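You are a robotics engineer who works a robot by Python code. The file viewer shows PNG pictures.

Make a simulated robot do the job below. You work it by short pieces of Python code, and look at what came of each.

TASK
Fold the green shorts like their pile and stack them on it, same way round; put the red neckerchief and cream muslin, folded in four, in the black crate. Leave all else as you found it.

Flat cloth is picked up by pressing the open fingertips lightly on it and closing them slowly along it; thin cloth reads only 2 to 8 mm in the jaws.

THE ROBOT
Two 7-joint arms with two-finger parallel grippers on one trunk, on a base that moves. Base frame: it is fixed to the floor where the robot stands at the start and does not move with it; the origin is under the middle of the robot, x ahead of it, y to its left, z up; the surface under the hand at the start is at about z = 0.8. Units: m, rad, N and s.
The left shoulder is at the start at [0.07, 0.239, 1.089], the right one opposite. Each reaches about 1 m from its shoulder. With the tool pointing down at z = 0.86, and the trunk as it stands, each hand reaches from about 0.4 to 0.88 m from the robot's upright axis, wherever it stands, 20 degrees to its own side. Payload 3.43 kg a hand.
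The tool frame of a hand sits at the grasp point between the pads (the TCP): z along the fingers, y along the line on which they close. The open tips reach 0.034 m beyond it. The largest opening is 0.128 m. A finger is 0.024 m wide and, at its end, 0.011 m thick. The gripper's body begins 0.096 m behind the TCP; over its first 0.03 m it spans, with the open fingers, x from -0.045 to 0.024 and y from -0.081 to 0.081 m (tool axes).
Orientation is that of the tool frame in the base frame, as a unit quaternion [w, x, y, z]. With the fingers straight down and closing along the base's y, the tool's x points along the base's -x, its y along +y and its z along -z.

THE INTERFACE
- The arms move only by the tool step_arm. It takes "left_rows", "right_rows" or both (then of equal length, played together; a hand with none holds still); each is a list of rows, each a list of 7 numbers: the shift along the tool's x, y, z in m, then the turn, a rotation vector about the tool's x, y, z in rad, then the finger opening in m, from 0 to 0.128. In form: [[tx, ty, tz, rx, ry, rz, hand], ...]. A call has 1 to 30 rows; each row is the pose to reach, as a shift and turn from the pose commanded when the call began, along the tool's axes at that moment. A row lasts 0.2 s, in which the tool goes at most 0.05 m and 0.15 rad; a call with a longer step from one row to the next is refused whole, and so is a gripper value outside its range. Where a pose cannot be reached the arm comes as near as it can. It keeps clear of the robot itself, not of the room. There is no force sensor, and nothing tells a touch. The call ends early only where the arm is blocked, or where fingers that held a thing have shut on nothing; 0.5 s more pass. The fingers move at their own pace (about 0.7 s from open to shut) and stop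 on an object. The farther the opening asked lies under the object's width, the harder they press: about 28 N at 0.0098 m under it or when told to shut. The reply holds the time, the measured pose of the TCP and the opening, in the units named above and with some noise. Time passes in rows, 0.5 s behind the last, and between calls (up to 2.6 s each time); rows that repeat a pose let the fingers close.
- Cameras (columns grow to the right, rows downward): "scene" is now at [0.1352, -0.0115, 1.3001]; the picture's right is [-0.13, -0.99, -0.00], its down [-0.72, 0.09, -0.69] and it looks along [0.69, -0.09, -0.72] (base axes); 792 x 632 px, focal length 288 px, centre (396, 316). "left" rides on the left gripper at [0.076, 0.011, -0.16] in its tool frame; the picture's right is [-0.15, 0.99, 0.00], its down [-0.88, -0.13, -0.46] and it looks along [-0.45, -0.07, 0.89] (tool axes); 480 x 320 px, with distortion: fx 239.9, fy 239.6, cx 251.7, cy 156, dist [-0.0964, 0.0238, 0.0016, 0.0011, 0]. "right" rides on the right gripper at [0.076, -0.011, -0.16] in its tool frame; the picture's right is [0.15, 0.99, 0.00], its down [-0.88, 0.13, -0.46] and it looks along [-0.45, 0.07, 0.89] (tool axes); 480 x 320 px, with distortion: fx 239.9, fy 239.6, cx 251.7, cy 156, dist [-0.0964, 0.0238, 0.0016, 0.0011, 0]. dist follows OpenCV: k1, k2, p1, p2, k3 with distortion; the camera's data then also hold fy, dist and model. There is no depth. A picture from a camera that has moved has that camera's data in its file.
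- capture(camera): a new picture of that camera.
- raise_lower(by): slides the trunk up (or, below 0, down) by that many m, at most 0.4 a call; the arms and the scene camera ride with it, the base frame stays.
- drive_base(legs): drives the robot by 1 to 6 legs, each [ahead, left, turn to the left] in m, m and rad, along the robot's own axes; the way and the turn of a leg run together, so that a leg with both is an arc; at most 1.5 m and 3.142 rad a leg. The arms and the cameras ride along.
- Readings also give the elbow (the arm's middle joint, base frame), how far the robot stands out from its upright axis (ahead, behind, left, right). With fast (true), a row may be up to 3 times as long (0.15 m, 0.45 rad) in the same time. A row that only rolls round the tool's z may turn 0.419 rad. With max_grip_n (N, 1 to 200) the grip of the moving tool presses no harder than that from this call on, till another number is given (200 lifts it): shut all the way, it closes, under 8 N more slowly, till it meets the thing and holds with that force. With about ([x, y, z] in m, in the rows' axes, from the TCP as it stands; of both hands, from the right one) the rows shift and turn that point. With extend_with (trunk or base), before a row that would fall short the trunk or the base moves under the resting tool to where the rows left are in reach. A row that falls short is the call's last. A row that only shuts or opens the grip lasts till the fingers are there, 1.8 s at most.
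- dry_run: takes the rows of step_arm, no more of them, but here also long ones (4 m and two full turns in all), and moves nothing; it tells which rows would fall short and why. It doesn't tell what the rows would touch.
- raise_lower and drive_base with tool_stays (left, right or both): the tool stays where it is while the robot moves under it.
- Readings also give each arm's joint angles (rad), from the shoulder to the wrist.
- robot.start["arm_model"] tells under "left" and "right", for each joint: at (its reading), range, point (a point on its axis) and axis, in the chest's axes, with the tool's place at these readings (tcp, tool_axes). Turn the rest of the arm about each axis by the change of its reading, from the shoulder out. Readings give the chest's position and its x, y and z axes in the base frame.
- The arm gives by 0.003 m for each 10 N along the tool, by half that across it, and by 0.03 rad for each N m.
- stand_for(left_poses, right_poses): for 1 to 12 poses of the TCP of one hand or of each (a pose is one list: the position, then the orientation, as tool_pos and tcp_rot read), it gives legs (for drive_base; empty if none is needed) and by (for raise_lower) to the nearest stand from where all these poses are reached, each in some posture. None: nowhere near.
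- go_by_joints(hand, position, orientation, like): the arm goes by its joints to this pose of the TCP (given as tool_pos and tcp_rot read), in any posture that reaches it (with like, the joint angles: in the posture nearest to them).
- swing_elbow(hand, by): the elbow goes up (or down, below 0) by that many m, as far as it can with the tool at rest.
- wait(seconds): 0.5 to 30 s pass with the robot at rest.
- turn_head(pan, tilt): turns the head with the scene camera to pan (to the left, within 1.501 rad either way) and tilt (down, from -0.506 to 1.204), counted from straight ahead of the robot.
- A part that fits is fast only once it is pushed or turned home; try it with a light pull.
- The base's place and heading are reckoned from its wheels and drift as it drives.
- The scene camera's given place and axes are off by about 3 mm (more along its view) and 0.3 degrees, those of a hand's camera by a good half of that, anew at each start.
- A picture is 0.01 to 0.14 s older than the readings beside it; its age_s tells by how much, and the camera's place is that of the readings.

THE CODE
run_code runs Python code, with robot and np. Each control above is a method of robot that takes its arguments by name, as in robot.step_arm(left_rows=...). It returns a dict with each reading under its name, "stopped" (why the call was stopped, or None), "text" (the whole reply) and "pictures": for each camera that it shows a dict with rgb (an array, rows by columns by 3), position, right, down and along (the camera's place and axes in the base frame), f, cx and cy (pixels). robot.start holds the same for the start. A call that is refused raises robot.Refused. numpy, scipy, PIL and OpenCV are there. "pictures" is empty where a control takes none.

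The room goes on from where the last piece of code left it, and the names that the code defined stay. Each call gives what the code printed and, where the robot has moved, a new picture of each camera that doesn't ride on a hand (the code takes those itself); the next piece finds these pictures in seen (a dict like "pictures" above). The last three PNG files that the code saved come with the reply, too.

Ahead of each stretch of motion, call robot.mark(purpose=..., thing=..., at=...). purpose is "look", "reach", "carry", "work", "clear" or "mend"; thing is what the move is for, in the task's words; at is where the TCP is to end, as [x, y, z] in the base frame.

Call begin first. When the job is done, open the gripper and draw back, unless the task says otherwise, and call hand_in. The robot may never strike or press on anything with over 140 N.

Request:
begin()

```text
The code runs in /workdir/runs/start0.
time: 0.0
left_tool_pos: [0.6248, 0.0985, 0.9714]
left_tcp_rot: [-0.001, 0.0, 1.0, 0.001]
left_gripper_width: 0.128
left_joint angles: [1.754, 0.447, -1.52, 1.613, 1.74, -1.691, 1.18]
left_elbow: [0.463, 0.395, 1.164]
right_tool_pos: [0.4453, -0.2733, 0.952]
right_tcp_rot: [-0.001, 0.0, 1.0, 0.0]
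right_gripper_width: 0.128
right_joint angles: [1.728, 1.007, -1.435, 2.286, -1.33, 1.717, -1.838]
right_elbow: [0.323, -0.584, 1.134]
trunk travel left (down, up): [-0.569, 0.371]
robot x, y, heading: [-0.0036, 0.001, -0.0]
stands out: [0.68, 0.3, 0.46, 0.66]
chest position: [0.0045, -0.0009, 1.0887]
chest axes: [[1.0, 0.0, -0.0041], [0.0, 1.0, 0.0008], [0.0041, -0.0008, 1.0]]
head pan, tilt: [-0.129, 0.803]
at 0 s; pictures: scene
```

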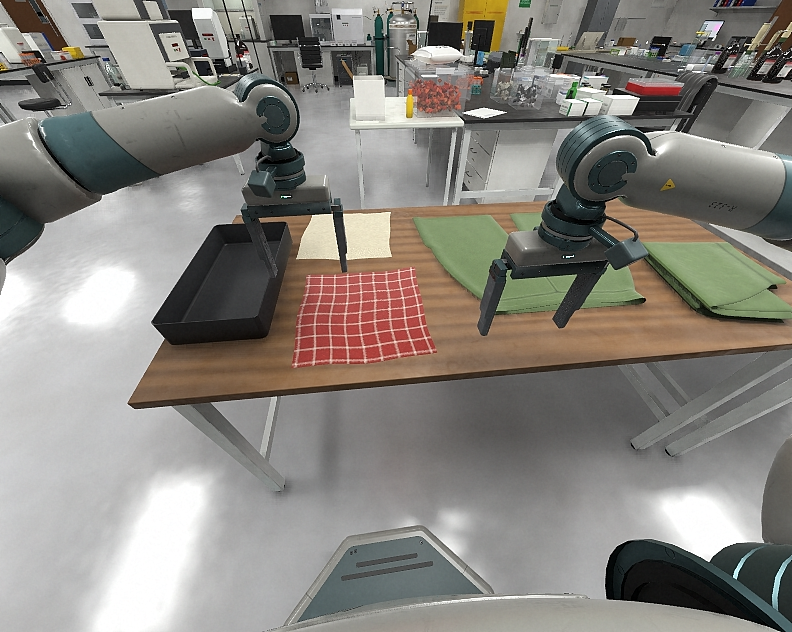

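```python
import numpy as np, cv2, json
from PIL import Image
from scipy.spatial.transform import Rotation as R
print(robot.start.keys())
print(robot.start['text'])
for k,v in robot.start['pictures']['scene'].items():
    if k!='rgb': print(k,v)
print(json.dumps(robot.start['arm_model'],default=str))
r=robot.capture(camera='scene'); S0=r['pictures']['scene']
r=robot.capture(camera='left'); L0=r['pictures']['left']
r=robot.capture(camera='right'); R0=r['pictures']['right']
print({k:v for k,v in L0.items() if k!='rgb'})
def save(p,name,scale=2,crop=None):
    im=p['rgb'] if isinstance(p,dict) else p
    if crop: im=im[crop[1]:crop[3],crop[0]:crop[2]]
    im=cv2.resize(im,None,fx=scale,fy=scale,interpolation=cv2.INTER_CUBIC)
    Image.fromarray(im).save(name)
save(S0,'s.png',3,(380,160,792,380)); save(L0,'l.png'); save(R0,'r.png')
```

```text
dict_keys(['stopped', 'text', 'time', 'left_tool_pos', 'left_tcp_rot', 'left_gripper_width', 'left_joint angles', 'left_elbow', 'right_tool_pos', 'right_tcp_rot', 'right_gripper_width', 'right_joint angles', 'right_elbow', 'trunk travel left (down, up)', 'robot x, y, heading', 'stands out', 'chest position', 'chest axes', 'head pan, tilt', 'pictures', 'arm_model'])
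time: 0.0
left_tool_pos: [0.6248, 0.0985, 0.9714]
left_tcp_rot: [-0.001, 0.0, 1.0, 0.001]
left_gripper_width: 0.128
left_joint angles: [1.754, 0.447, -1.52, 1.613, 1.74, -1.691, 1.18]
left_elbow: [0.463, 0.395, 1.164]
right_tool_pos: [0.4453, -0.2733, 0.952]
right_tcp_rot: [-0.001, 0.0, 1.0, 0.0]
right_gripper_width: 0.128
right_joint angles: [1.728, 1.007, -1.435, 2.286, -1.33, 1.717, -1.838]
right_elbow: [0.323, -0.584, 1.134]
trunk travel left (down, up): [-0.569, 0.371]
robot x, y, heading: [-0.0036, 0.001, -0.0]
stands out: [0.68, 0.3, 0.46, 0.66]
chest position: [0.0045, -0.0009, 1.0887]
chest axes: [[1.0, 0.0, -0.0041], [0.0, 1.0, 0.0008], [0.0041, -0.0008, 1.0]]
head pan, tilt: [-0.129, 0.803]
position [ 0.1352 -0.0115  1.3001]
right [-1.284e-01 -9.917e-01 -3.000e-04]
down [-0.7164  0.093  -0.6915]
along [ 0.6858 -0.0886 -0.7224]
f 288.4
cx 396.0
cy 316.0
age_s 0.028
{"left": {"at": [1.75423, 0.44715, -1.52001, 1.61234, 1.73974, -1.69192, 1.18002], "range": [[-1.15192, 2.96706], [-0.40143, 2.56563], [-2.56563, 2.56563], [0.03491, 2.51327], [-2.86234, 2.86234], [-2.00713, 2.00713], [-3.00197, 3.00197]], "point": [[0.0655, 0.1642, 0.0005], [0.0655, 0.2404, 0.0004], [0.1794, 0.2959, 0.022], [0.4586, 0.3962, 0.0766], [0.5287, 0.3103, 0.0956], [0.6151, 0.1002, 0.124], [0.6155, 0.1002, 0.069]], "axis": [[0.0, -1.0, 0.0008], [-0.1865, 0.0008, 0.9825], [-0.8859, -0.4325, -0.1678], [0.2078, -0.0466, -0.9771], [-0.3775, 0.9177, -0.1241], [-0.9245, -0.3812, -0.0063], [-0.0071, 0.0007, 1.0]], "slides": [false, false, false, false, false, false, false], "tcp": [0.6168, 0.1001, -0.112], "tool_axes": [[-1.0, -0.0003, -0.0071], [-0.0003, 1.0, -0.0007], [0.0071, -0.0007, -1.0]]}, "right": {"at": [1.72857, 1.00636, -1.43466, 2.28638, -1.33081, 1.71671, -1.83836], "range": [[-1.15192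, 2.96706], [-0.40143, 2.56563], [-2.56563, 2.56563], [0.03491, 2.51327], [-2.86234, 2.86234], [-2.00713, 2.00713], [-3.00197, 3.00197]], "point": [[0.0655, -0.1624, 0.0008], [0.0655, -0.2385, 0.0008], [0.1334, -0.3471, 0.012], [0.318, -0.5831, 0.0468], [0.3763, -0.4898, 0.0704], [0.4359, -0.2713, 0.1037], [0.4362, -0.2714, 0.0487]], "axis": [[0.0, -1.0, 0.0008], [0.1612, -0.0008, -0.9869], [0.528, -0.8448, 0.0869], [-0.2728, -0.0718, 0.9594], [0.2605, 0.9544, 0.1455], [-0.9644, 0.2643, -0.0067], [0.0065, -0.0017, -1.0]], "slides": [false, false, false, false, false, false, false], "tcp": [0.4374, -0.2717, -0.1323], "tool_axes": [[-1.0, -0.0001, -0.0065], [-0.0001, 1.0, -0.0017], [0.0065, -0.0017, -1.0]]}}
{'position': array([0.5498, 0.1102, 1.1312]), 'right': array([1.455e-01, 9.894e-01, 3.000e-04]), 'down': array([ 0.8817, -0.1298,  0.4536]), 'along': array([ 0.4488, -0.0657, -0.8912]), 'f': 239.9, 'cx': 251.7, 'cy': 156.0, 'fy': 239.6, 'dist': array([-0.0964,  0.0238,  0.0016,  0.0011,  0.    ]), 'model': 'radial', 'age_s': 0.044}
at 0 s; pictures: s.png, l.png, r.png
```

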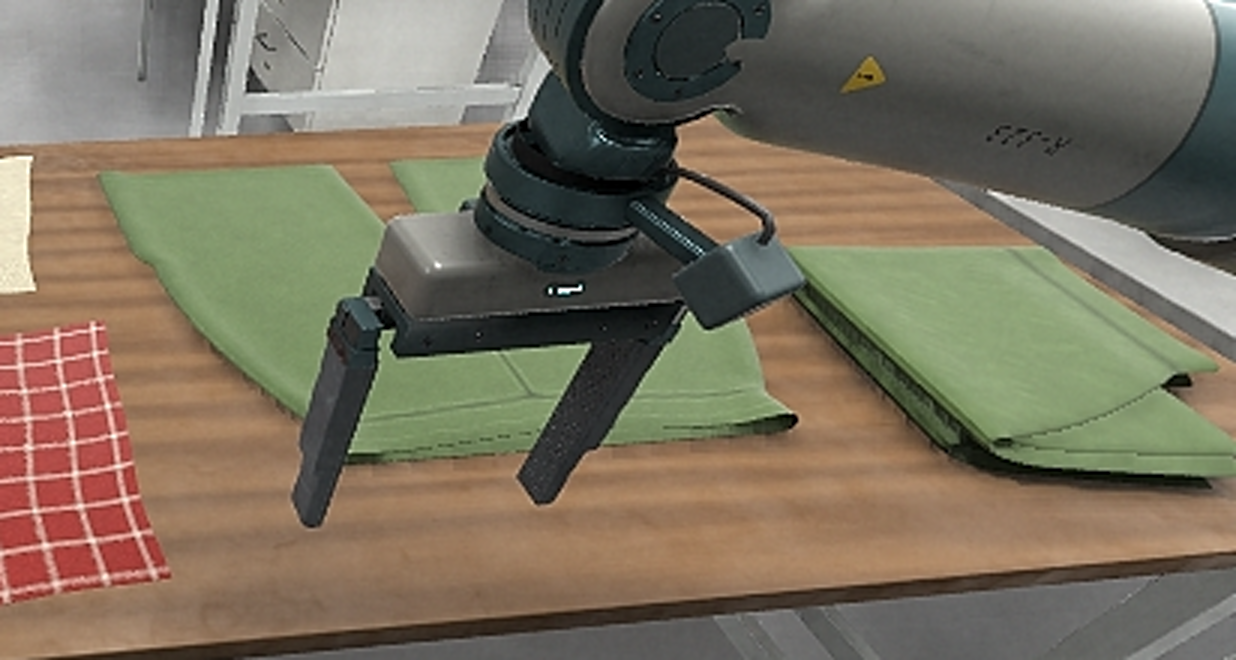

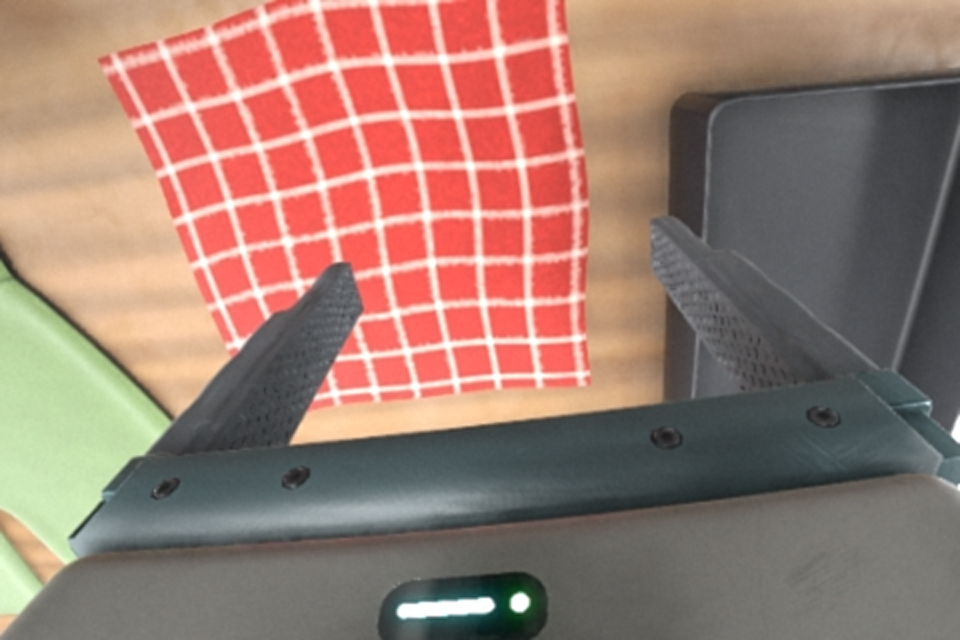

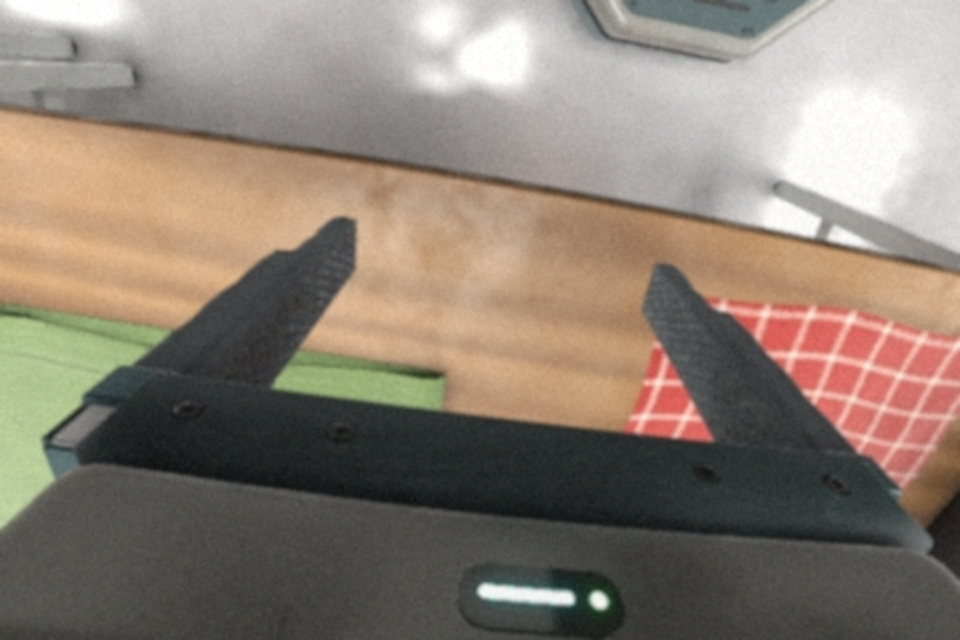

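```python
def ray(p,u,v):
    fx=p['f']; fy=p.get('fy',fx)
    if 'dist' in p and p['dist'] is not None:
        K=np.array([[fx,0,p['cx']],[0,fy,p['cy']],[0,0,1.]])
        x,y=cv2.undistortPoints(np.array([[[u,v]]],float),K,np.array(p['dist'],float))[0,0]
    else: x,y=(u-p['cx'])/fx,(v-p['cy'])/fy
    d=np.array(p['along'])+x*np.array(p['right'])+y*np.array(p['down'])
    return np.array(p['position']),d/np.linalg.norm(d)
def hit(p,u,v,z=0.8):
    o,d=ray(p,u,v); return o+d*(z-o[2])/d[2]
def proj(p,P):
    P=np.asarray(P,float); D=P-np.array(p['position'])
    Z=D@np.array(p['along']); x=D@np.array(p['right'])/Z; y=D@np.array(p['down'])/Z
    if 'dist' in p and p['dist'] is not None:
        k1,k2,p1,p2,k3=p['dist']; r2=x*x+y*y; g=1+k1*r2+k2*r2*r2+k3*r2**3
        x,y=x*g+2*p1*x*y+p2*(r2+2*x*x), y*g+p1*(r2+2*y*y)+2*p2*x*y
    u=p['cx']+p['f']*x; v=p['cy']+p.get('fy',p['f'])*y
    u=np.where(Z>0.01,u,-1e4)
    return np.stack([u,v],-1)
def tri(*obs):
    A=np.zeros((3,3));b=np.zeros(3);rs=[]
    for p,u,v in obs:
        o,d=ray(p,u,v); M=np.eye(3)-np.outer(d,d); A+=M;b+=M@o; rs.append((M,o))
    X=np.linalg.solve(A,b); return X,[round(float(np.linalg.norm(M@(X-o))),4) for M,o in rs]
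def ortho(p,x0,x1,y0,y1,z=0.8,res=0.001,grid=0.05,name=None,pts=None):
    xs=np.arange(x1,x0,-res); ys=np.arange(y1,y0,-res)
    X,Y=np.meshgrid(xs,ys,indexing='ij')
    uv=proj(p,np.stack([X,Y,np.full_like(X,z)],-1)).astype(np.float32)
    im=cv2.remap(p['rgb'],uv[...,0],uv[...,1],cv2.INTER_CUBIC)
    if grid:
        ov=im.copy()
        for x in np.arange(np.ceil(x0/grid)*grid,x1,grid):
            i=int(round((x1-x)/res)); cv2.line(ov,(0,i),(im.shape[1],i),(0,255,255),1)
        for y in np.arange(np.ceil(y0/grid)*grid,y1,grid):
            j=int(round((y1-y)/res)); cv2.line(ov,(j,0),(j,im.shape[0]),(0,255,255),1)
        im=cv2.addWeighted(im,0.8,ov,0.2,0)
        for x in np.arange(np.ceil(x0/grid)*grid,x1,grid):
            i=int(round((x1-x)/res)); cv2.putText(im,'%.2f'%x,(2,i-2),0,0.4,(255,255,0),1)
        for y in np.arange(np.ceil(y0/grid)*grid,y1,grid):
            j=int(round((y1-y)/res)); cv2.putText(im,'%.2f'%y,(j+2,12),0,0.35,(255,255,0),1)
    if pts is not None:
        for q in pts: cv2.circle(im,(int(round((y1-q[1])/res)),int(round((x1-q[0])/res))),4,(255,0,255),1)
    if name: Image.fromarray(im).save(name)
    return im
print(tri((S0,436.5,352),(L0,49.5,29)))
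print(tri((S0,307,276),(L0,295,192)))
ortho(S0,0.3,1.15,-1.2,0.5,res=0.0012,name='o.png',grid=0.1)
save(S0,'s.png',4,(130,190,460,420))
save(S0,'s2.png',7,(610,220,792,340))
```

```text
(array([ 0.49284084, -0.14600991,  0.80145948]), [0.0013, 0.0013])
(array([0.79257102, 0.14959889, 0.80161666]), [0.0019, 0.0019])
at 0 s; pictures: o.png, s.png, s2.png
```

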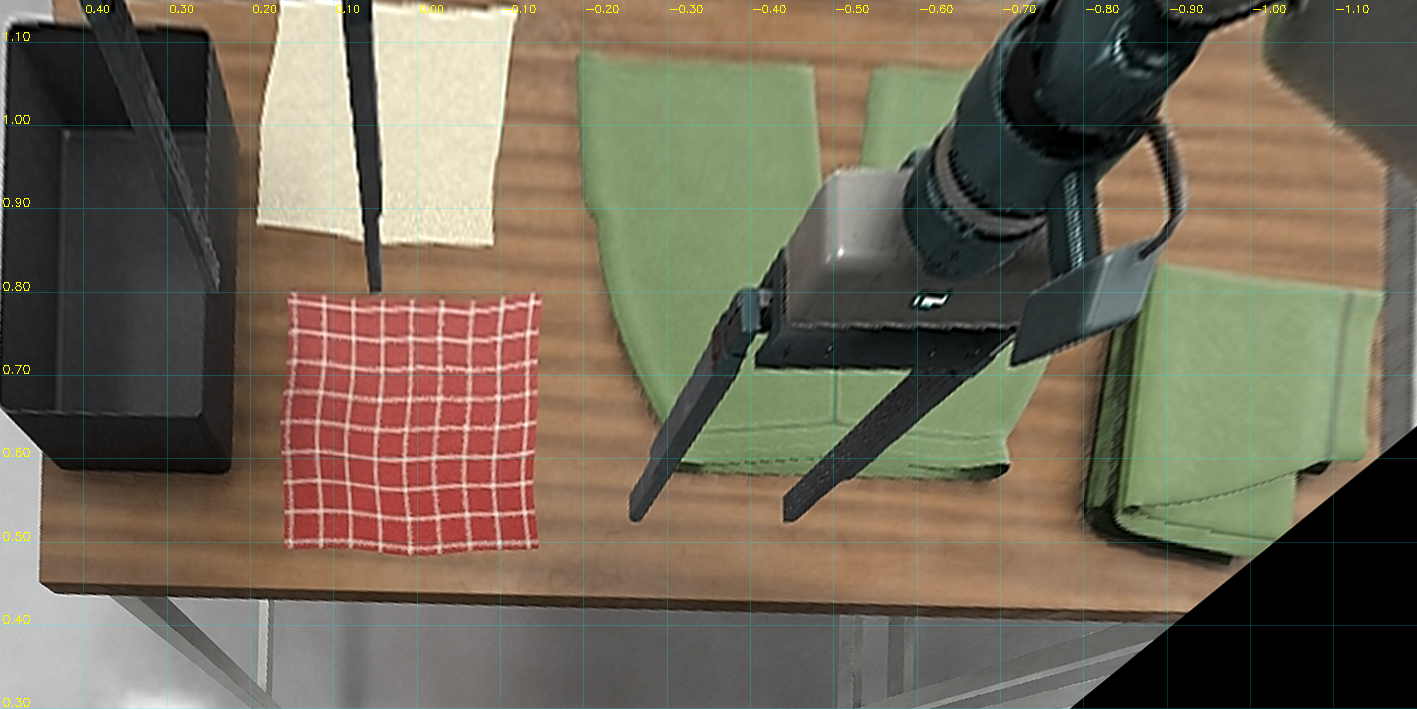

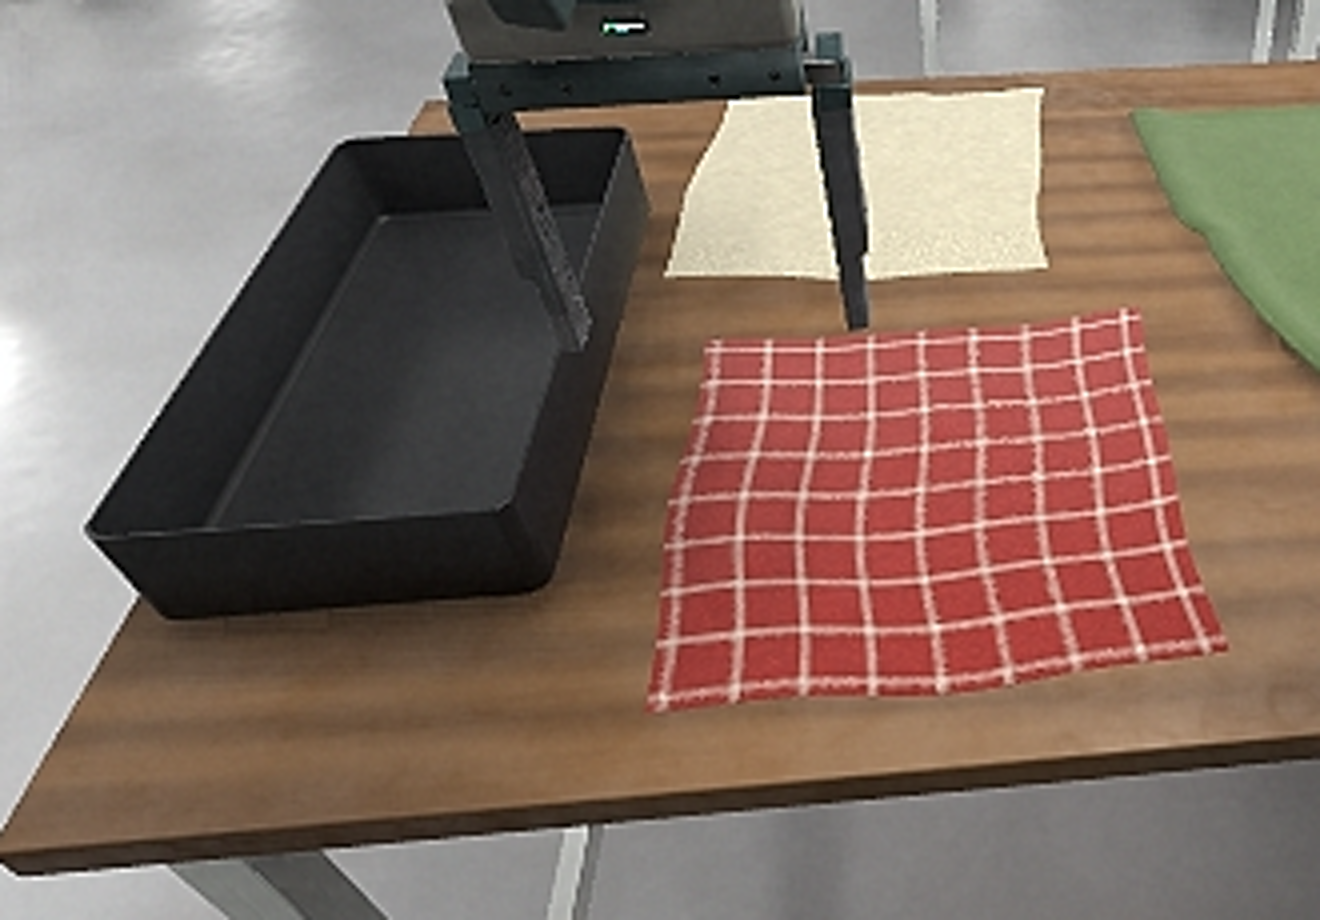

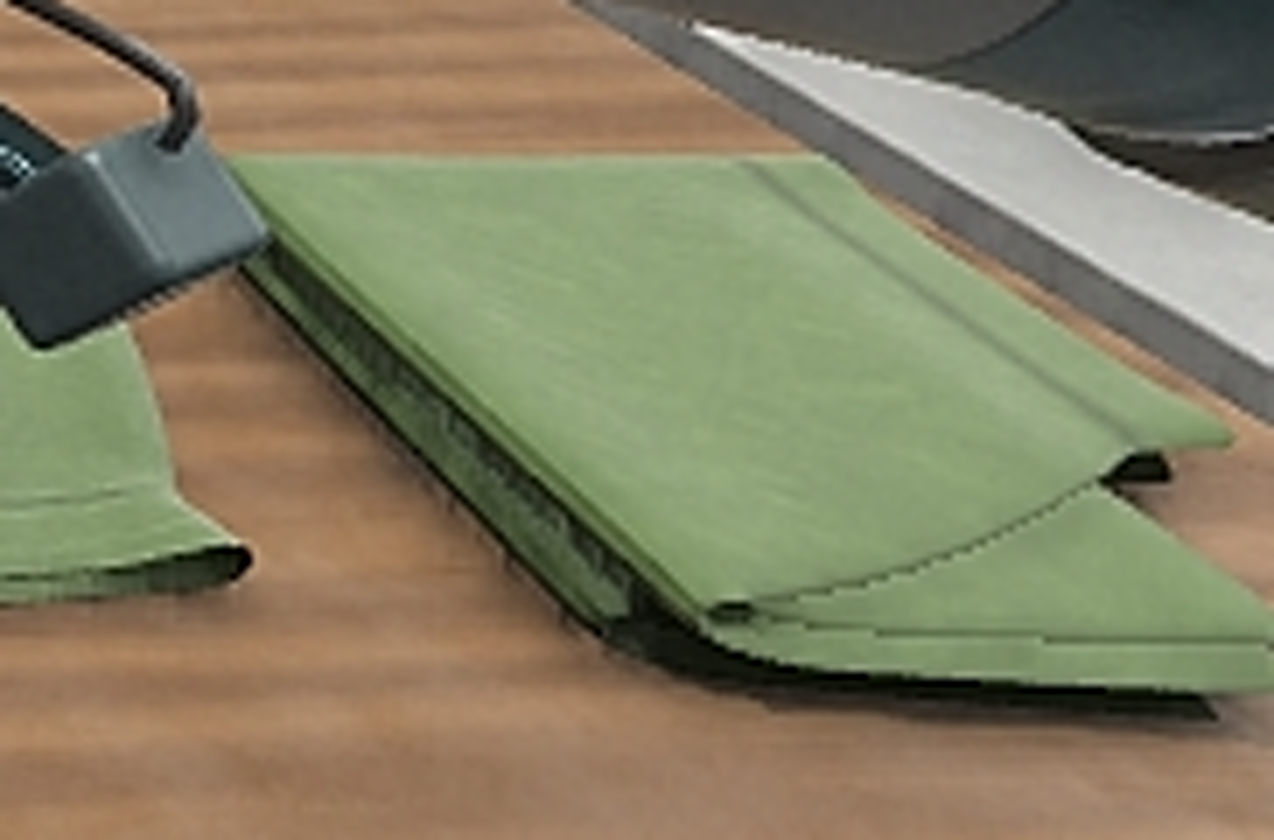

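```python
import time
AM=robot.start['arm_model']
def rotm(a,t):
    a=np.asarray(a,float); a=a/np.linalg.norm(a); K=np.array([[0,-a[2],a[1]],[a[2],0,-a[0]],[-a[1],a[0],0]])
    return np.eye(3)+np.sin(t)*K+(1-np.cos(t))*K@K
MD={h:dict(at=np.array(AM[h]['at']),rng=np.array(AM[h]['range']),pt=np.array(AM[h]['point']),ax=np.array([np.array(a)/np.linalg.norm(a) for a in AM[h]['axis']]),tcp=np.array(AM[h]['tcp']),Rt=R.from_matrix(np.array(AM[h]['tool_axes']).T).as_matrix()) for h in('left','right')}
def fk(h,q):
    m=MD[h]; Rm=np.eye(3); t=np.zeros(3); P=[];A=[]
    for i in range(7):
        P.append(Rm@m['pt'][i]+t); A.append(Rm@m['ax'][i])
        Ri=rotm(m['ax'][i],q[i]-m['at'][i]); t=t+Rm@(m['pt'][i]-Ri@m['pt'][i]); Rm=Rm@Ri
    return Rm@m['tcp']+t, Rm@m['Rt'], np.array(P), np.array(A)
def ik(h,p,Rt,q0,it=60):
    m=MD[h]; q=np.array(q0,float); lo,hi=m['rng'][:,0]+0.03,m['rng'][:,1]-0.03; mid=(lo+hi)/2; half=(hi-lo)/2
    for k in range(it):
        x,Rx,P,A=fk(h,q); e=np.r_[p-x,0.3*R.from_matrix(Rt@Rx.T).as_rotvec()]
        n=np.linalg.norm(e)
        if n<2e-4 and k>3: break
        J=np.vstack([np.cross(A,x-P).T,0.3*A.T])
        if n>0.1: e*=0.1/n
        w=np.ones(7)
        for _ in range(2):
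            Jw=J*w; Ji=Jw.T@np.linalg.inv(Jw@Jw.T+2e-4*np.eye(6))
            u=(q-mid)/half; dq=w*(Ji@e+(np.eye(7)-Ji@Jw)@(-0.08*u**7*w))
            bad=((q+dq<lo)|(q+dq>hi))
            if not bad.any(): break
            w=np.where(bad,0.05,w)
        q=np.clip(q+dq,lo,hi)
    x,Rx,P,A=fk(h,q)
    return q,np.linalg.norm(p-x),np.linalg.norm(R.from_matrix(Rt@Rx.T).as_rotvec())
for h in MD:
    P=MD[h]['pt']; print(h,np.linalg.norm(P[3]-P[1]),np.linalg.norm(P[5]-P[3]),np.linalg.norm(MD[h]['tcp']-P[5]))
print('base front',tri((S0,420,526),(R0,303,19)),tri((S0,347,537),(R0,366,30)))
for uv in[(283,488),(637,446),(672,453),(265,460)]: print(hit(S0,*uv,0))
for uv in[(128,403),(400,375),(780,343),(236,215),(560,203),(700,222),(790,277)]: print('table',hit(S0,*uv,0.8))
save(S0,'s.png',3,(250,480,560,632))
```

```text
left 0.42965997020900143 0.33816417610385635 0.23600614398782077
right 0.42967593602621035 0.3381675028739456 0.23600510587697038
base front (array([ 0.28007063, -0.11027337,  0.13662059]), [0.001, 0.001]) (array([0.27797992, 0.12502787, 0.155145  ]), [0.0028, 0.0028])
[0.48907622 0.3957428  0.        ]
[ 0.45643966 -1.11179353  0.        ]
[ 0.41052069 -1.24024758  0.        ]
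[0.60580283 0.48574417 0.        ]
table [0.45168709 0.45114023 0.8       ]
table [ 0.44633954 -0.05973966  0.8       ]
table [ 0.41954047 -0.90073122  0.8       ]
table [1.1851887  0.43541555 0.8       ]
table [ 1.12457479 -0.77441744  0.8       ]
table [ 0.92351964 -1.18223608  0.8       ]
table [ 0.61778825 -1.16857021  0.8       ]
at 0 s; pictures: s.png
```

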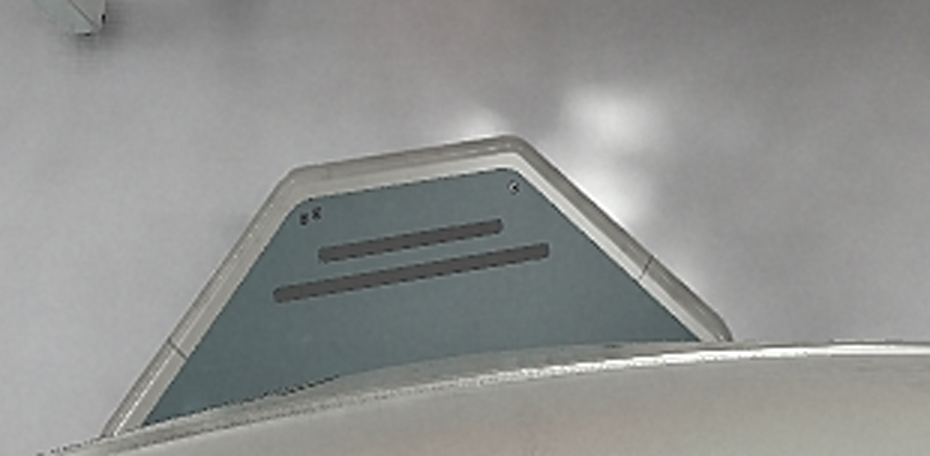

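```python
RD=np.diag([-1.,1,-1])
def Rz(a): return rotm([0,0,1],a)
def ori(yaw=0,fwd=0,side=0):
    # yaw deg; fwd: fingers lean toward the hand's ahead; side: fingers lean toward the hand's left
    return Rz(np.radians(yaw))@rotm([1,0,0],np.radians(side))@rotm([0,1,0],-np.radians(fwd))@RD
def tochest(st,p,Rt):
    bx,by,hd,cz=st; B=Rz(hd); return B.T@(np.array(p)-np.array([bx,by,cz])-B@np.array([0.008,-0.002,0])),B.T@Rt
def caps(h,q):
    x,Rx,P,A=fk(h,q); sy=1 if h=='left' else -1
    T=lambda a:x+Rx@np.array(a)
    return [(P[1],P[3],0.06),(P[3],P[5],0.052),(P[5],T([0,0,-0.13]),0.045),(T([-0.01,-0.06,-0.115]),T([-0.01,0.06,-0.115]),0.036),(T([0.076,0.011*sy,-0.165]),T([0.03,0,-0.18]),0.025),(T([0,0,-0.09]),T([0,0,0.02]),0.025)]
def segd(a,b,c,d):
    s=np.linspace(0,1,9)[:,None]; X=a+(b-a)*s; v=d-c; t=np.clip((X-c)@v/(v@v),0,1)[:,None]
    return np.linalg.norm(X-(c+t*v),axis=1).min()
def clear(ql,qr):
    return min(segd(a,b,c,d)-r-s for a,b,r in caps('left',ql) for c,d,s in caps('right',qr))
def margin(h,q):
    r=MD[h]['rng']; return np.minimum(q-r[:,0],r[:,1]-q).min()
def runpath(h,st,poses,q0):
    qs=[];errs=[];q=q0
    for p,Rt in poses:
        q,e,a=ik(h,*tochest(st,p,Rt),q,it=40); qs.append(q); errs.append(e+0.1*a)
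    return qs,np.array(errs)
def arc(p0,p1,hgt,n):
    out=[]
    for s in np.linspace(0,1,n):
        w=(1-np.cos(np.pi*s))/2; p=np.array(p0)*(1-w)+np.array(p1)*w; p[2]+=hgt*np.sin(np.pi*s); out.append((p,w))
    return out
print(ori(0,30,0)[:,2],ori(0,0,30)[:,2])
t=time.time()
res=[]
far=arc([1.03,-0.215,0.83],[1.015,-0.81,0.84],0.24,5); near=arc([0.63,-0.32,0.835],[0.62,-0.69,0.84],0.15,5)
for hd in(0,-15,-30,-45):
  for by in(-0.25,-0.35,-0.45,-0.55):
    st=(0.23,by,np.radians(hd),1.089)
    ql,el=runpath('left',st,[(p,ori(0,25,-10+35*w)) for p,w in far],MD['left']['at'])
    qr,er=runpath('right',st,[(p,ori(0,0,-10+35*w)) for p,w in near],MD['right']['at'])
    print(hd,by,el.round(3),er.round(3),np.round([clear(a,b) for a,b in zip(ql,qr)],2))
print(time.time()-t)
```

```text
[ 0.5        0.        -0.8660254] [ 0.         0.5       -0.8660254]
0 -0.25 [0.    0.    0.136 0.42  0.56 ] [0. 0. 0. 0. 0.] [0.2  0.18 0.17 0.28 0.31]
0 -0.35 [0.    0.    0.021 0.306 0.442] [0. 0. 0. 0. 0.] [0.17 0.17 0.1  0.21 0.24]
0 -0.45 [0.    0.    0.    0.194 0.325] [0. 0. 0. 0. 0.] [0.13 0.13 0.11 0.13 0.17]
0 -0.55 [0.    0.    0.    0.051 0.206] [0.    0.    0.    0.    0.003] [0.08 0.09 0.09 0.06 0.1 ]
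-15 -0.25 [0.    0.    0.008 0.2   0.304] [0. 0. 0. 0. 0.] [0.2  0.2  0.09 0.16 0.19]
-15 -0.35 [0.    0.    0.    0.105 0.206] [0. 0. 0. 0. 0.] [0.15 0.16 0.15 0.1  0.13]
-15 -0.45 [0.    0.    0.    0.026 0.109] [0.007 0.    0.    0.    0.   ] [0.1  0.11 0.13 0.04 0.08]
-15 -0.55 [0.    0.    0.    0.    0.023] [0.193 0.04  0.    0.    0.   ] [0.18 0.09 0.09 0.08 0.03]
-30 -0.25 [0.    0.    0.    0.09  0.158] [0. 0. 0. 0. 0.] [0.17 0.19 0.17 0.07 0.08]
-30 -0.35 [0.    0.    0.    0.029 0.088] [0.012 0.    0.    0.    0.   ] [0.12 0.13 0.16 0.06 0.05]
-30 -0.45 [0.    0.    0.    0.    0.025] [0.189 0.046 0.    0.    0.   ] [0.17 0.1  0.11 0.11 0.03]
-30 -0.55 [0. 0. 0. 0. 0.] [0.309 0.2   0.    0.    0.   ] [0.21 0.13 0.06 0.1  0.1 ]
-45 -0.25 [0.    0.    0.    0.04  0.102] [0.017 0.    0.    0.    0.   ] [0.13 0.14 0.18 0.07 0.07]
-45 -0.35 [0.    0.    0.    0.    0.037] [0.175 0.05  0.    0.    0.   ] [0.14 0.11 0.14 0.12 0.06]
-45 -0.45 [0. 0. 0. 0. 0.] [0.311 0.201 0.    0.    0.   ] [0.16 0.11 0.08 0.14 0.12]
-45 -0.55 [0. 0. 0. 0. 0.] [0.484 0.332 0.071 0.    0.   ] [0.2  0.14 0.06 0.09 0.13]
0.6850574016571045
at 0 s; pictures: none, as the robot has not moved
```

```python
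for bx in(0.17,0.20):
 for hd in(-15,-25,-35):
  for by in(-0.25,-0.30,-0.35):
    st=(bx,by,np.radians(hd),1.089)
    Lp=[([1.03,-0.215,0.9],ori(0,20,0)),([1.03,-0.215,0.83],ori(0,20,0)),([1.03,-0.35,1.0],ori(0,20,5)),([1.03,-0.51,1.12],ori(0,20,15))]
    Rp=[([0.63,-0.32,0.9],ori(0,0,0)),([0.63,-0.32,0.83],ori(0,0,0)),([0.63,-0.41,0.95],ori(0,0,5)),([0.63,-0.50,1.02],ori(0,0,15))]
    ql,el=runpath('left',st,Lp,MD['left']['at']); qr,er=runpath('right',st,Rp,MD['right']['at'])
    print(bx,hd,by,el.round(3),er.round(3),np.round([clear(a,b) for a,b in zip(ql,qr)],2),round(min(margin('left',q) for q in ql),2),round(min(margin('right',q) for q in qr),2))
print()
for bx in(0.17,0.20):
 for hd in(-25,-35):
  for by in(-0.55,-0.6,-0.65):
    st=(bx,by,np.radians(hd),1.089)
    Lp=[([1.03,-0.51,1.12],ori(0,20,15)),([1.02,-0.68,1.0],ori(0,25,25)),([1.015,-0.81,0.84],ori(0,25,35))]
    Rp=[([0.63,-0.50,1.02],ori(0,0,15)),([0.625,-0.6,0.95],ori(0,0,25)),([0.62,-0.69,0.84],ori(0,0,35))]
    ql,el=runpath('left',st,Lp,MD['left']['at']); qr,er=runpath('right',st,Rp,MD['right']['at'])
    print(bx,hd,by,el.round(3),er.round(3),np.round([clear(a,b) for a,b in zip(ql,qr)],2),round(min(margin('left',q) for q in ql),2),round(min(margin('right',q) for q in qr),2))
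```

```text
0.17 -15 -0.25 [0.    0.    0.    0.082] [0. 0. 0. 0.] [0.19 0.2  0.16 0.09] 0.14 0.44
0.17 -15 -0.3 [0.    0.    0.    0.057] [0. 0. 0. 0.] [0.18 0.19 0.16 0.06] 0.12 0.45
0.17 -15 -0.35 [0.    0.    0.    0.036] [0. 0. 0. 0.] [0.16 0.18 0.15 0.04] 0.15 0.34
0.17 -25 -0.25 [0.    0.    0.    0.048] [0. 0. 0. 0.] [0.19 0.21 0.19 0.07] 0.16 0.39
0.17 -25 -0.3 [0.    0.    0.    0.025] [0. 0. 0. 0.] [0.17 0.19 0.17 0.05] 0.18 0.27
0.17 -25 -0.35 [0.    0.    0.    0.003] [0. 0. 0. 0.] [0.14 0.16 0.15 0.03] 0.15 0.16
0.17 -35 -0.25 [0.    0.    0.    0.016] [0. 0. 0. 0.] [0.17 0.2  0.19 0.07] 0.24 0.2
0.17 -35 -0.3 [0. 0. 0. 0.] [0. 0. 0. 0.] [0.15 0.16 0.17 0.08] 0.2 0.09
0.17 -35 -0.35 [0. 0. 0. 0.] [0.021 0.024 0.    0.   ] [0.14 0.16 0.14 0.1 ] 0.16 0.03
0.2 -15 -0.25 [0.    0.    0.    0.063] [0. 0. 0. 0.] [0.2  0.21 0.18 0.07] 0.05 0.39
0.2 -15 -0.3 [0.    0.    0.    0.039] [0. 0. 0. 0.] [0.18 0.2  0.18 0.06] 0.1 0.43
0.2 -15 -0.35 [0.    0.    0.    0.018] [0. 0. 0. 0.] [0.16 0.18 0.17 0.05] 0.19 0.34
0.2 -25 -0.25 [0.    0.    0.    0.031] [0. 0. 0. 0.] [0.19 0.21 0.2  0.07] 0.16 0.4
0.2 -25 -0.3 [0.    0.    0.    0.009] [0. 0. 0. 0.] [0.16 0.18 0.18 0.03] 0.05 0.28
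0.2 -25 -0.35 [0. 0. 0. 0.] [0. 0. 0. 0.] [0.14 0.15 0.16 0.1 ] 0.2 0.17
0.2 -35 -0.25 [0. 0. 0. 0.] [0. 0. 0. 0.] [0.17 0.19 0.19 0.08] 0.2 0.22
0.2 -35 -0.3 [0. 0. 0. 0.] [0. 0. 0. 0.] [0.14 0.16 0.17 0.13] 0.15 0.11
0.2 -35 -0.35 [0. 0. 0. 0.] [0.011 0.012 0.    0.   ] [0.12 0.14 0.14 0.13] 0.12 0.03

0.17 -25 -0.55 [0.    0.    0.036] [0. 0. 0.] [ 0.05  0.07 -0.  ] 0.15 0.25
0.17 -25 -0.6 [0.    0.    0.009] [0. 0. 0.] [ 0.03  0.06 -0.01] 0.18 0.14
0.17 -25 -0.65 [0. 0. 0.] [0. 0. 0.] [0.01 0.05 0.04] 0.2 0.04
0.17 -35 -0.55 [0.    0.    0.002] [0. 0. 0.] [ 0.04  0.08 -0.  ] 0.14 0.07
0.17 -35 -0.6 [0. 0. 0.] [0.021 0.    0.   ] [0.04 0.06 0.06] 0.12 0.03
0.17 -35 -0.65 [0. 0. 0.] [0.129 0.    0.   ] [0.09 0.04 0.07] 0.11 0.03
0.2 -25 -0.55 [0.   0.   0.02] [0. 0. 0.] [0.06 0.08 0.01] 0.15 0.27
0.2 -25 -0.6 [0. 0. 0.] [0. 0. 0.] [0.04 0.07 0.04] 0.17 0.16
0.2 -25 -0.65 [0. 0. 0.] [0. 0. 0.] [0.01 0.06 0.07] 0.17 0.04
0.2 -35 -0.55 [0. 0. 0.] [0. 0. 0.] [0.04 0.09 0.07] 0.1 0.1
0.2 -35 -0.6 [0. 0. 0.] [0.007 0.    0.   ] [0.02 0.07 0.09] 0.08 0.03
0.2 -35 -0.65 [0. 0. 0.] [0.101 0.    0.   ] [0.07 0.04 0.09] 0.09 0.03
at 0 s; pictures: none, as the robot has not moved
```

```python
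ST={}; CMD={}
def qR(q): return R.from_quat([q[1],q[2],q[3],q[0]]).as_matrix()
def Rq(M):
    q=R.from_matrix(M).as_quat(); return [float(q[3]),float(q[0]),float(q[1]),float(q[2])]
def upd(r):
    for k,v in r.items():
        if k not in('pictures',): ST[k]=v
    return r
def meas(h): return np.array(ST[h+'_tool_pos']),qR(ST[h+'_tcp_rot'])
def sync(hs=('left','right')):
    for h in hs:
        p,M=meas(h); CMD[h]=[p,M,CMD[h][2] if h in CMD else 0.128]
def show():
    for h in('left','right'):
        p,M=meas(h); print(h,p.round(4),'cmd',np.round(CMD[h][0],4),'z',M[:,2].round(2),'y',M[:,1].round(2),'w',ST[h+'_gripper_width'],'q',ST[h+'_joint angles'],'elb',ST[h+'_elbow'])
    print('t',ST['time'],'base',ST['robot x, y, heading'],'chest',ST['chest position'],'stopped',ST['stopped'])
def leg_to(x,y,hd):
    bx,by,bh=ST['robot x, y, heading']; D=Rz(bh)[:2,:2].T@np.array([x-bx,y-by]); th=hd-bh
    if abs(th)<1e-3: return [float(D[0]),float(D[1]),0.0]
    V=np.array([[np.sin(th),-(1-np.cos(th))],[1-np.cos(th),np.sin(th)]])/th
    a=np.linalg.solve(V,D); return [float(a[0]),float(a[1]),float(th)]
def cap(c): return robot.capture(camera=c)['pictures'][c]
upd(robot.start); sync()
lg=leg_to(0.185,-0.32,np.radians(-25)); print(lg)
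robot.mark(purpose='reach',thing='green shorts',at=[1.03,-0.215,0.83])
r=upd(robot.drive_base(legs=[lg])); print(r['text']); sync()
S1=cap('scene');L1=cap('left');R1=cap('right')
ortho(S1,0.35,1.2,-1.3,0.2,res=0.0011,name='o.png',grid=0.1)
save(L1,'l.png');save(R1,'r.png')
```

```text
[0.2556295668172046, -0.27474480676800467, -0.4363323129985824]
time: 2.8
left_tool_pos: [0.7923, -0.5012, 0.9708]
left_tcp_rot: [-0.002, 0.221, 0.975, 0.001]
left_gripper_width: 0.128
left_joint angles: [1.754, 0.447, -1.52, 1.611, 1.74, -1.693, 1.18]
left_elbow: [0.774, -0.164, 1.164]
right_tool_pos: [0.47, -0.7594, 0.9515]
right_tcp_rot: [-0.001, 0.221, 0.975, 0.001]
right_gripper_width: 0.128
right_joint angles: [1.728, 1.007, -1.435, 2.285, -1.33, 1.717, -1.84]
right_elbow: [0.225, -0.986, 1.133]
trunk travel left (down, up): [-0.569, 0.371]
robot x, y, heading: [0.1833, -0.321, -0.442]
stands out: [0.68, 0.3, 0.46, 0.66]
chest position: [0.1896, -0.3235, 1.0887]
chest axes: [[0.9024, -0.4308, -0.0044], [0.4308, 0.9024, 0.0013], [0.0035, -0.0031, 1.0]]
head pan, tilt: [-0.129, 0.803]
at 3 s; pictures: scene, o.png, l.png, r.png
```

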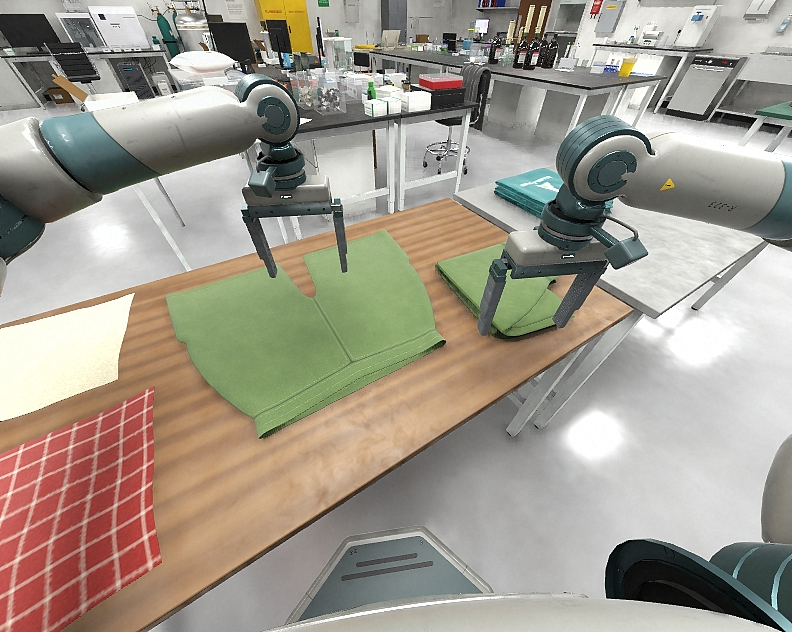

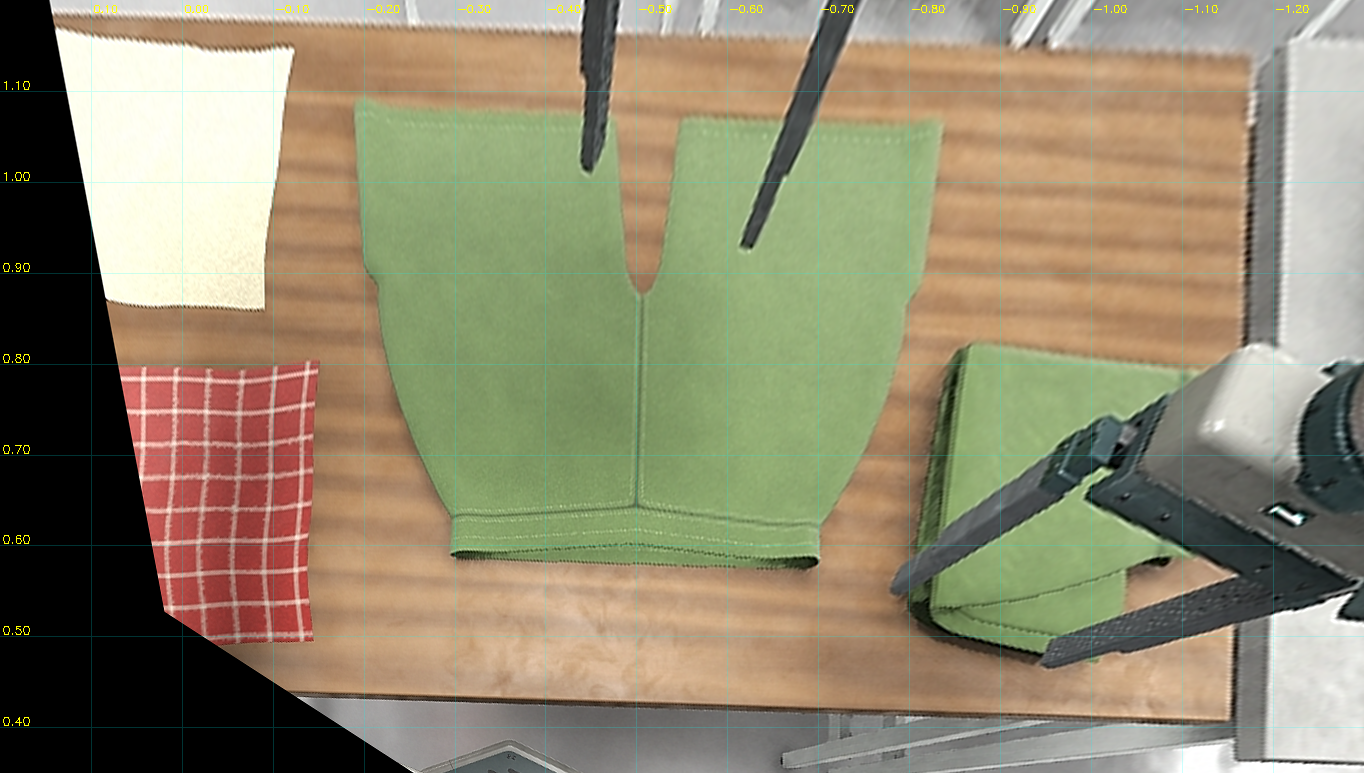

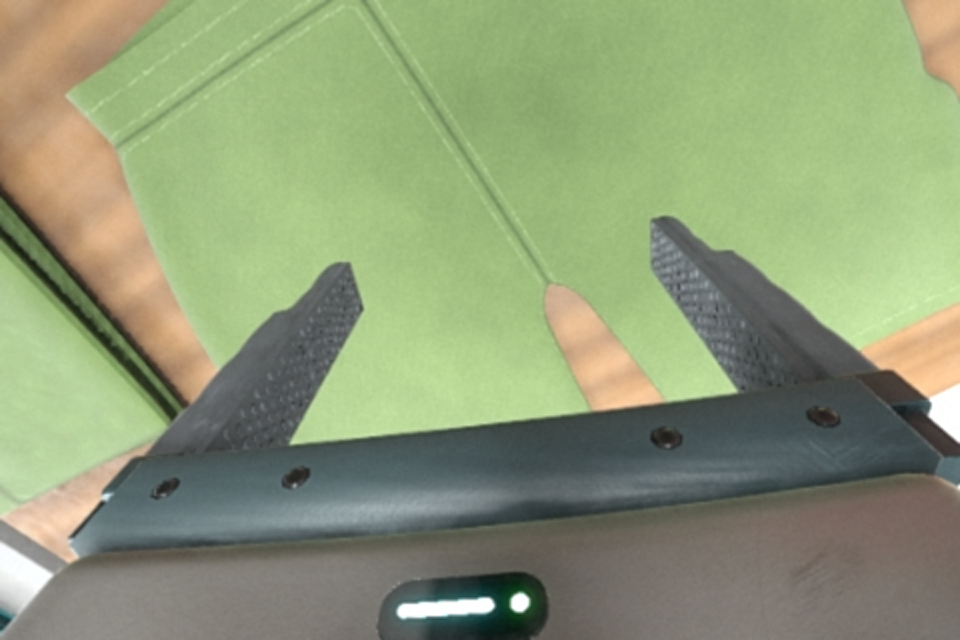

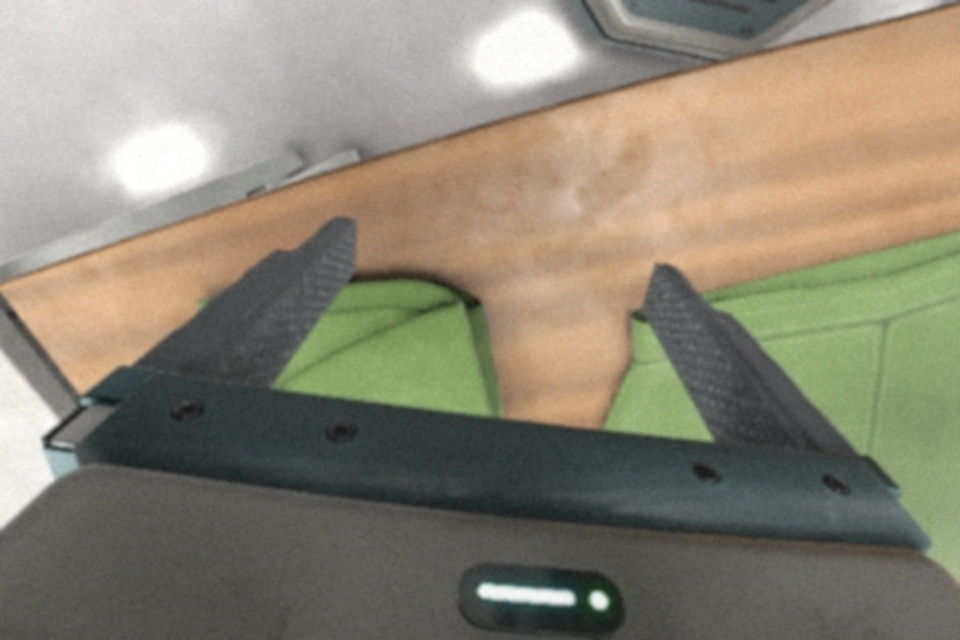

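```python
save(S1,'s.png',5,(230,300,470,460))
save(S1,'s2.png',7,(420,225,600,355))
a=ortho(L1,0.52,1.15,-0.95,-0.12,res=0.0007,name='o.png',z=0.803)
```

```text
at 3 s; pictures: s.png, s2.png, o.png
```

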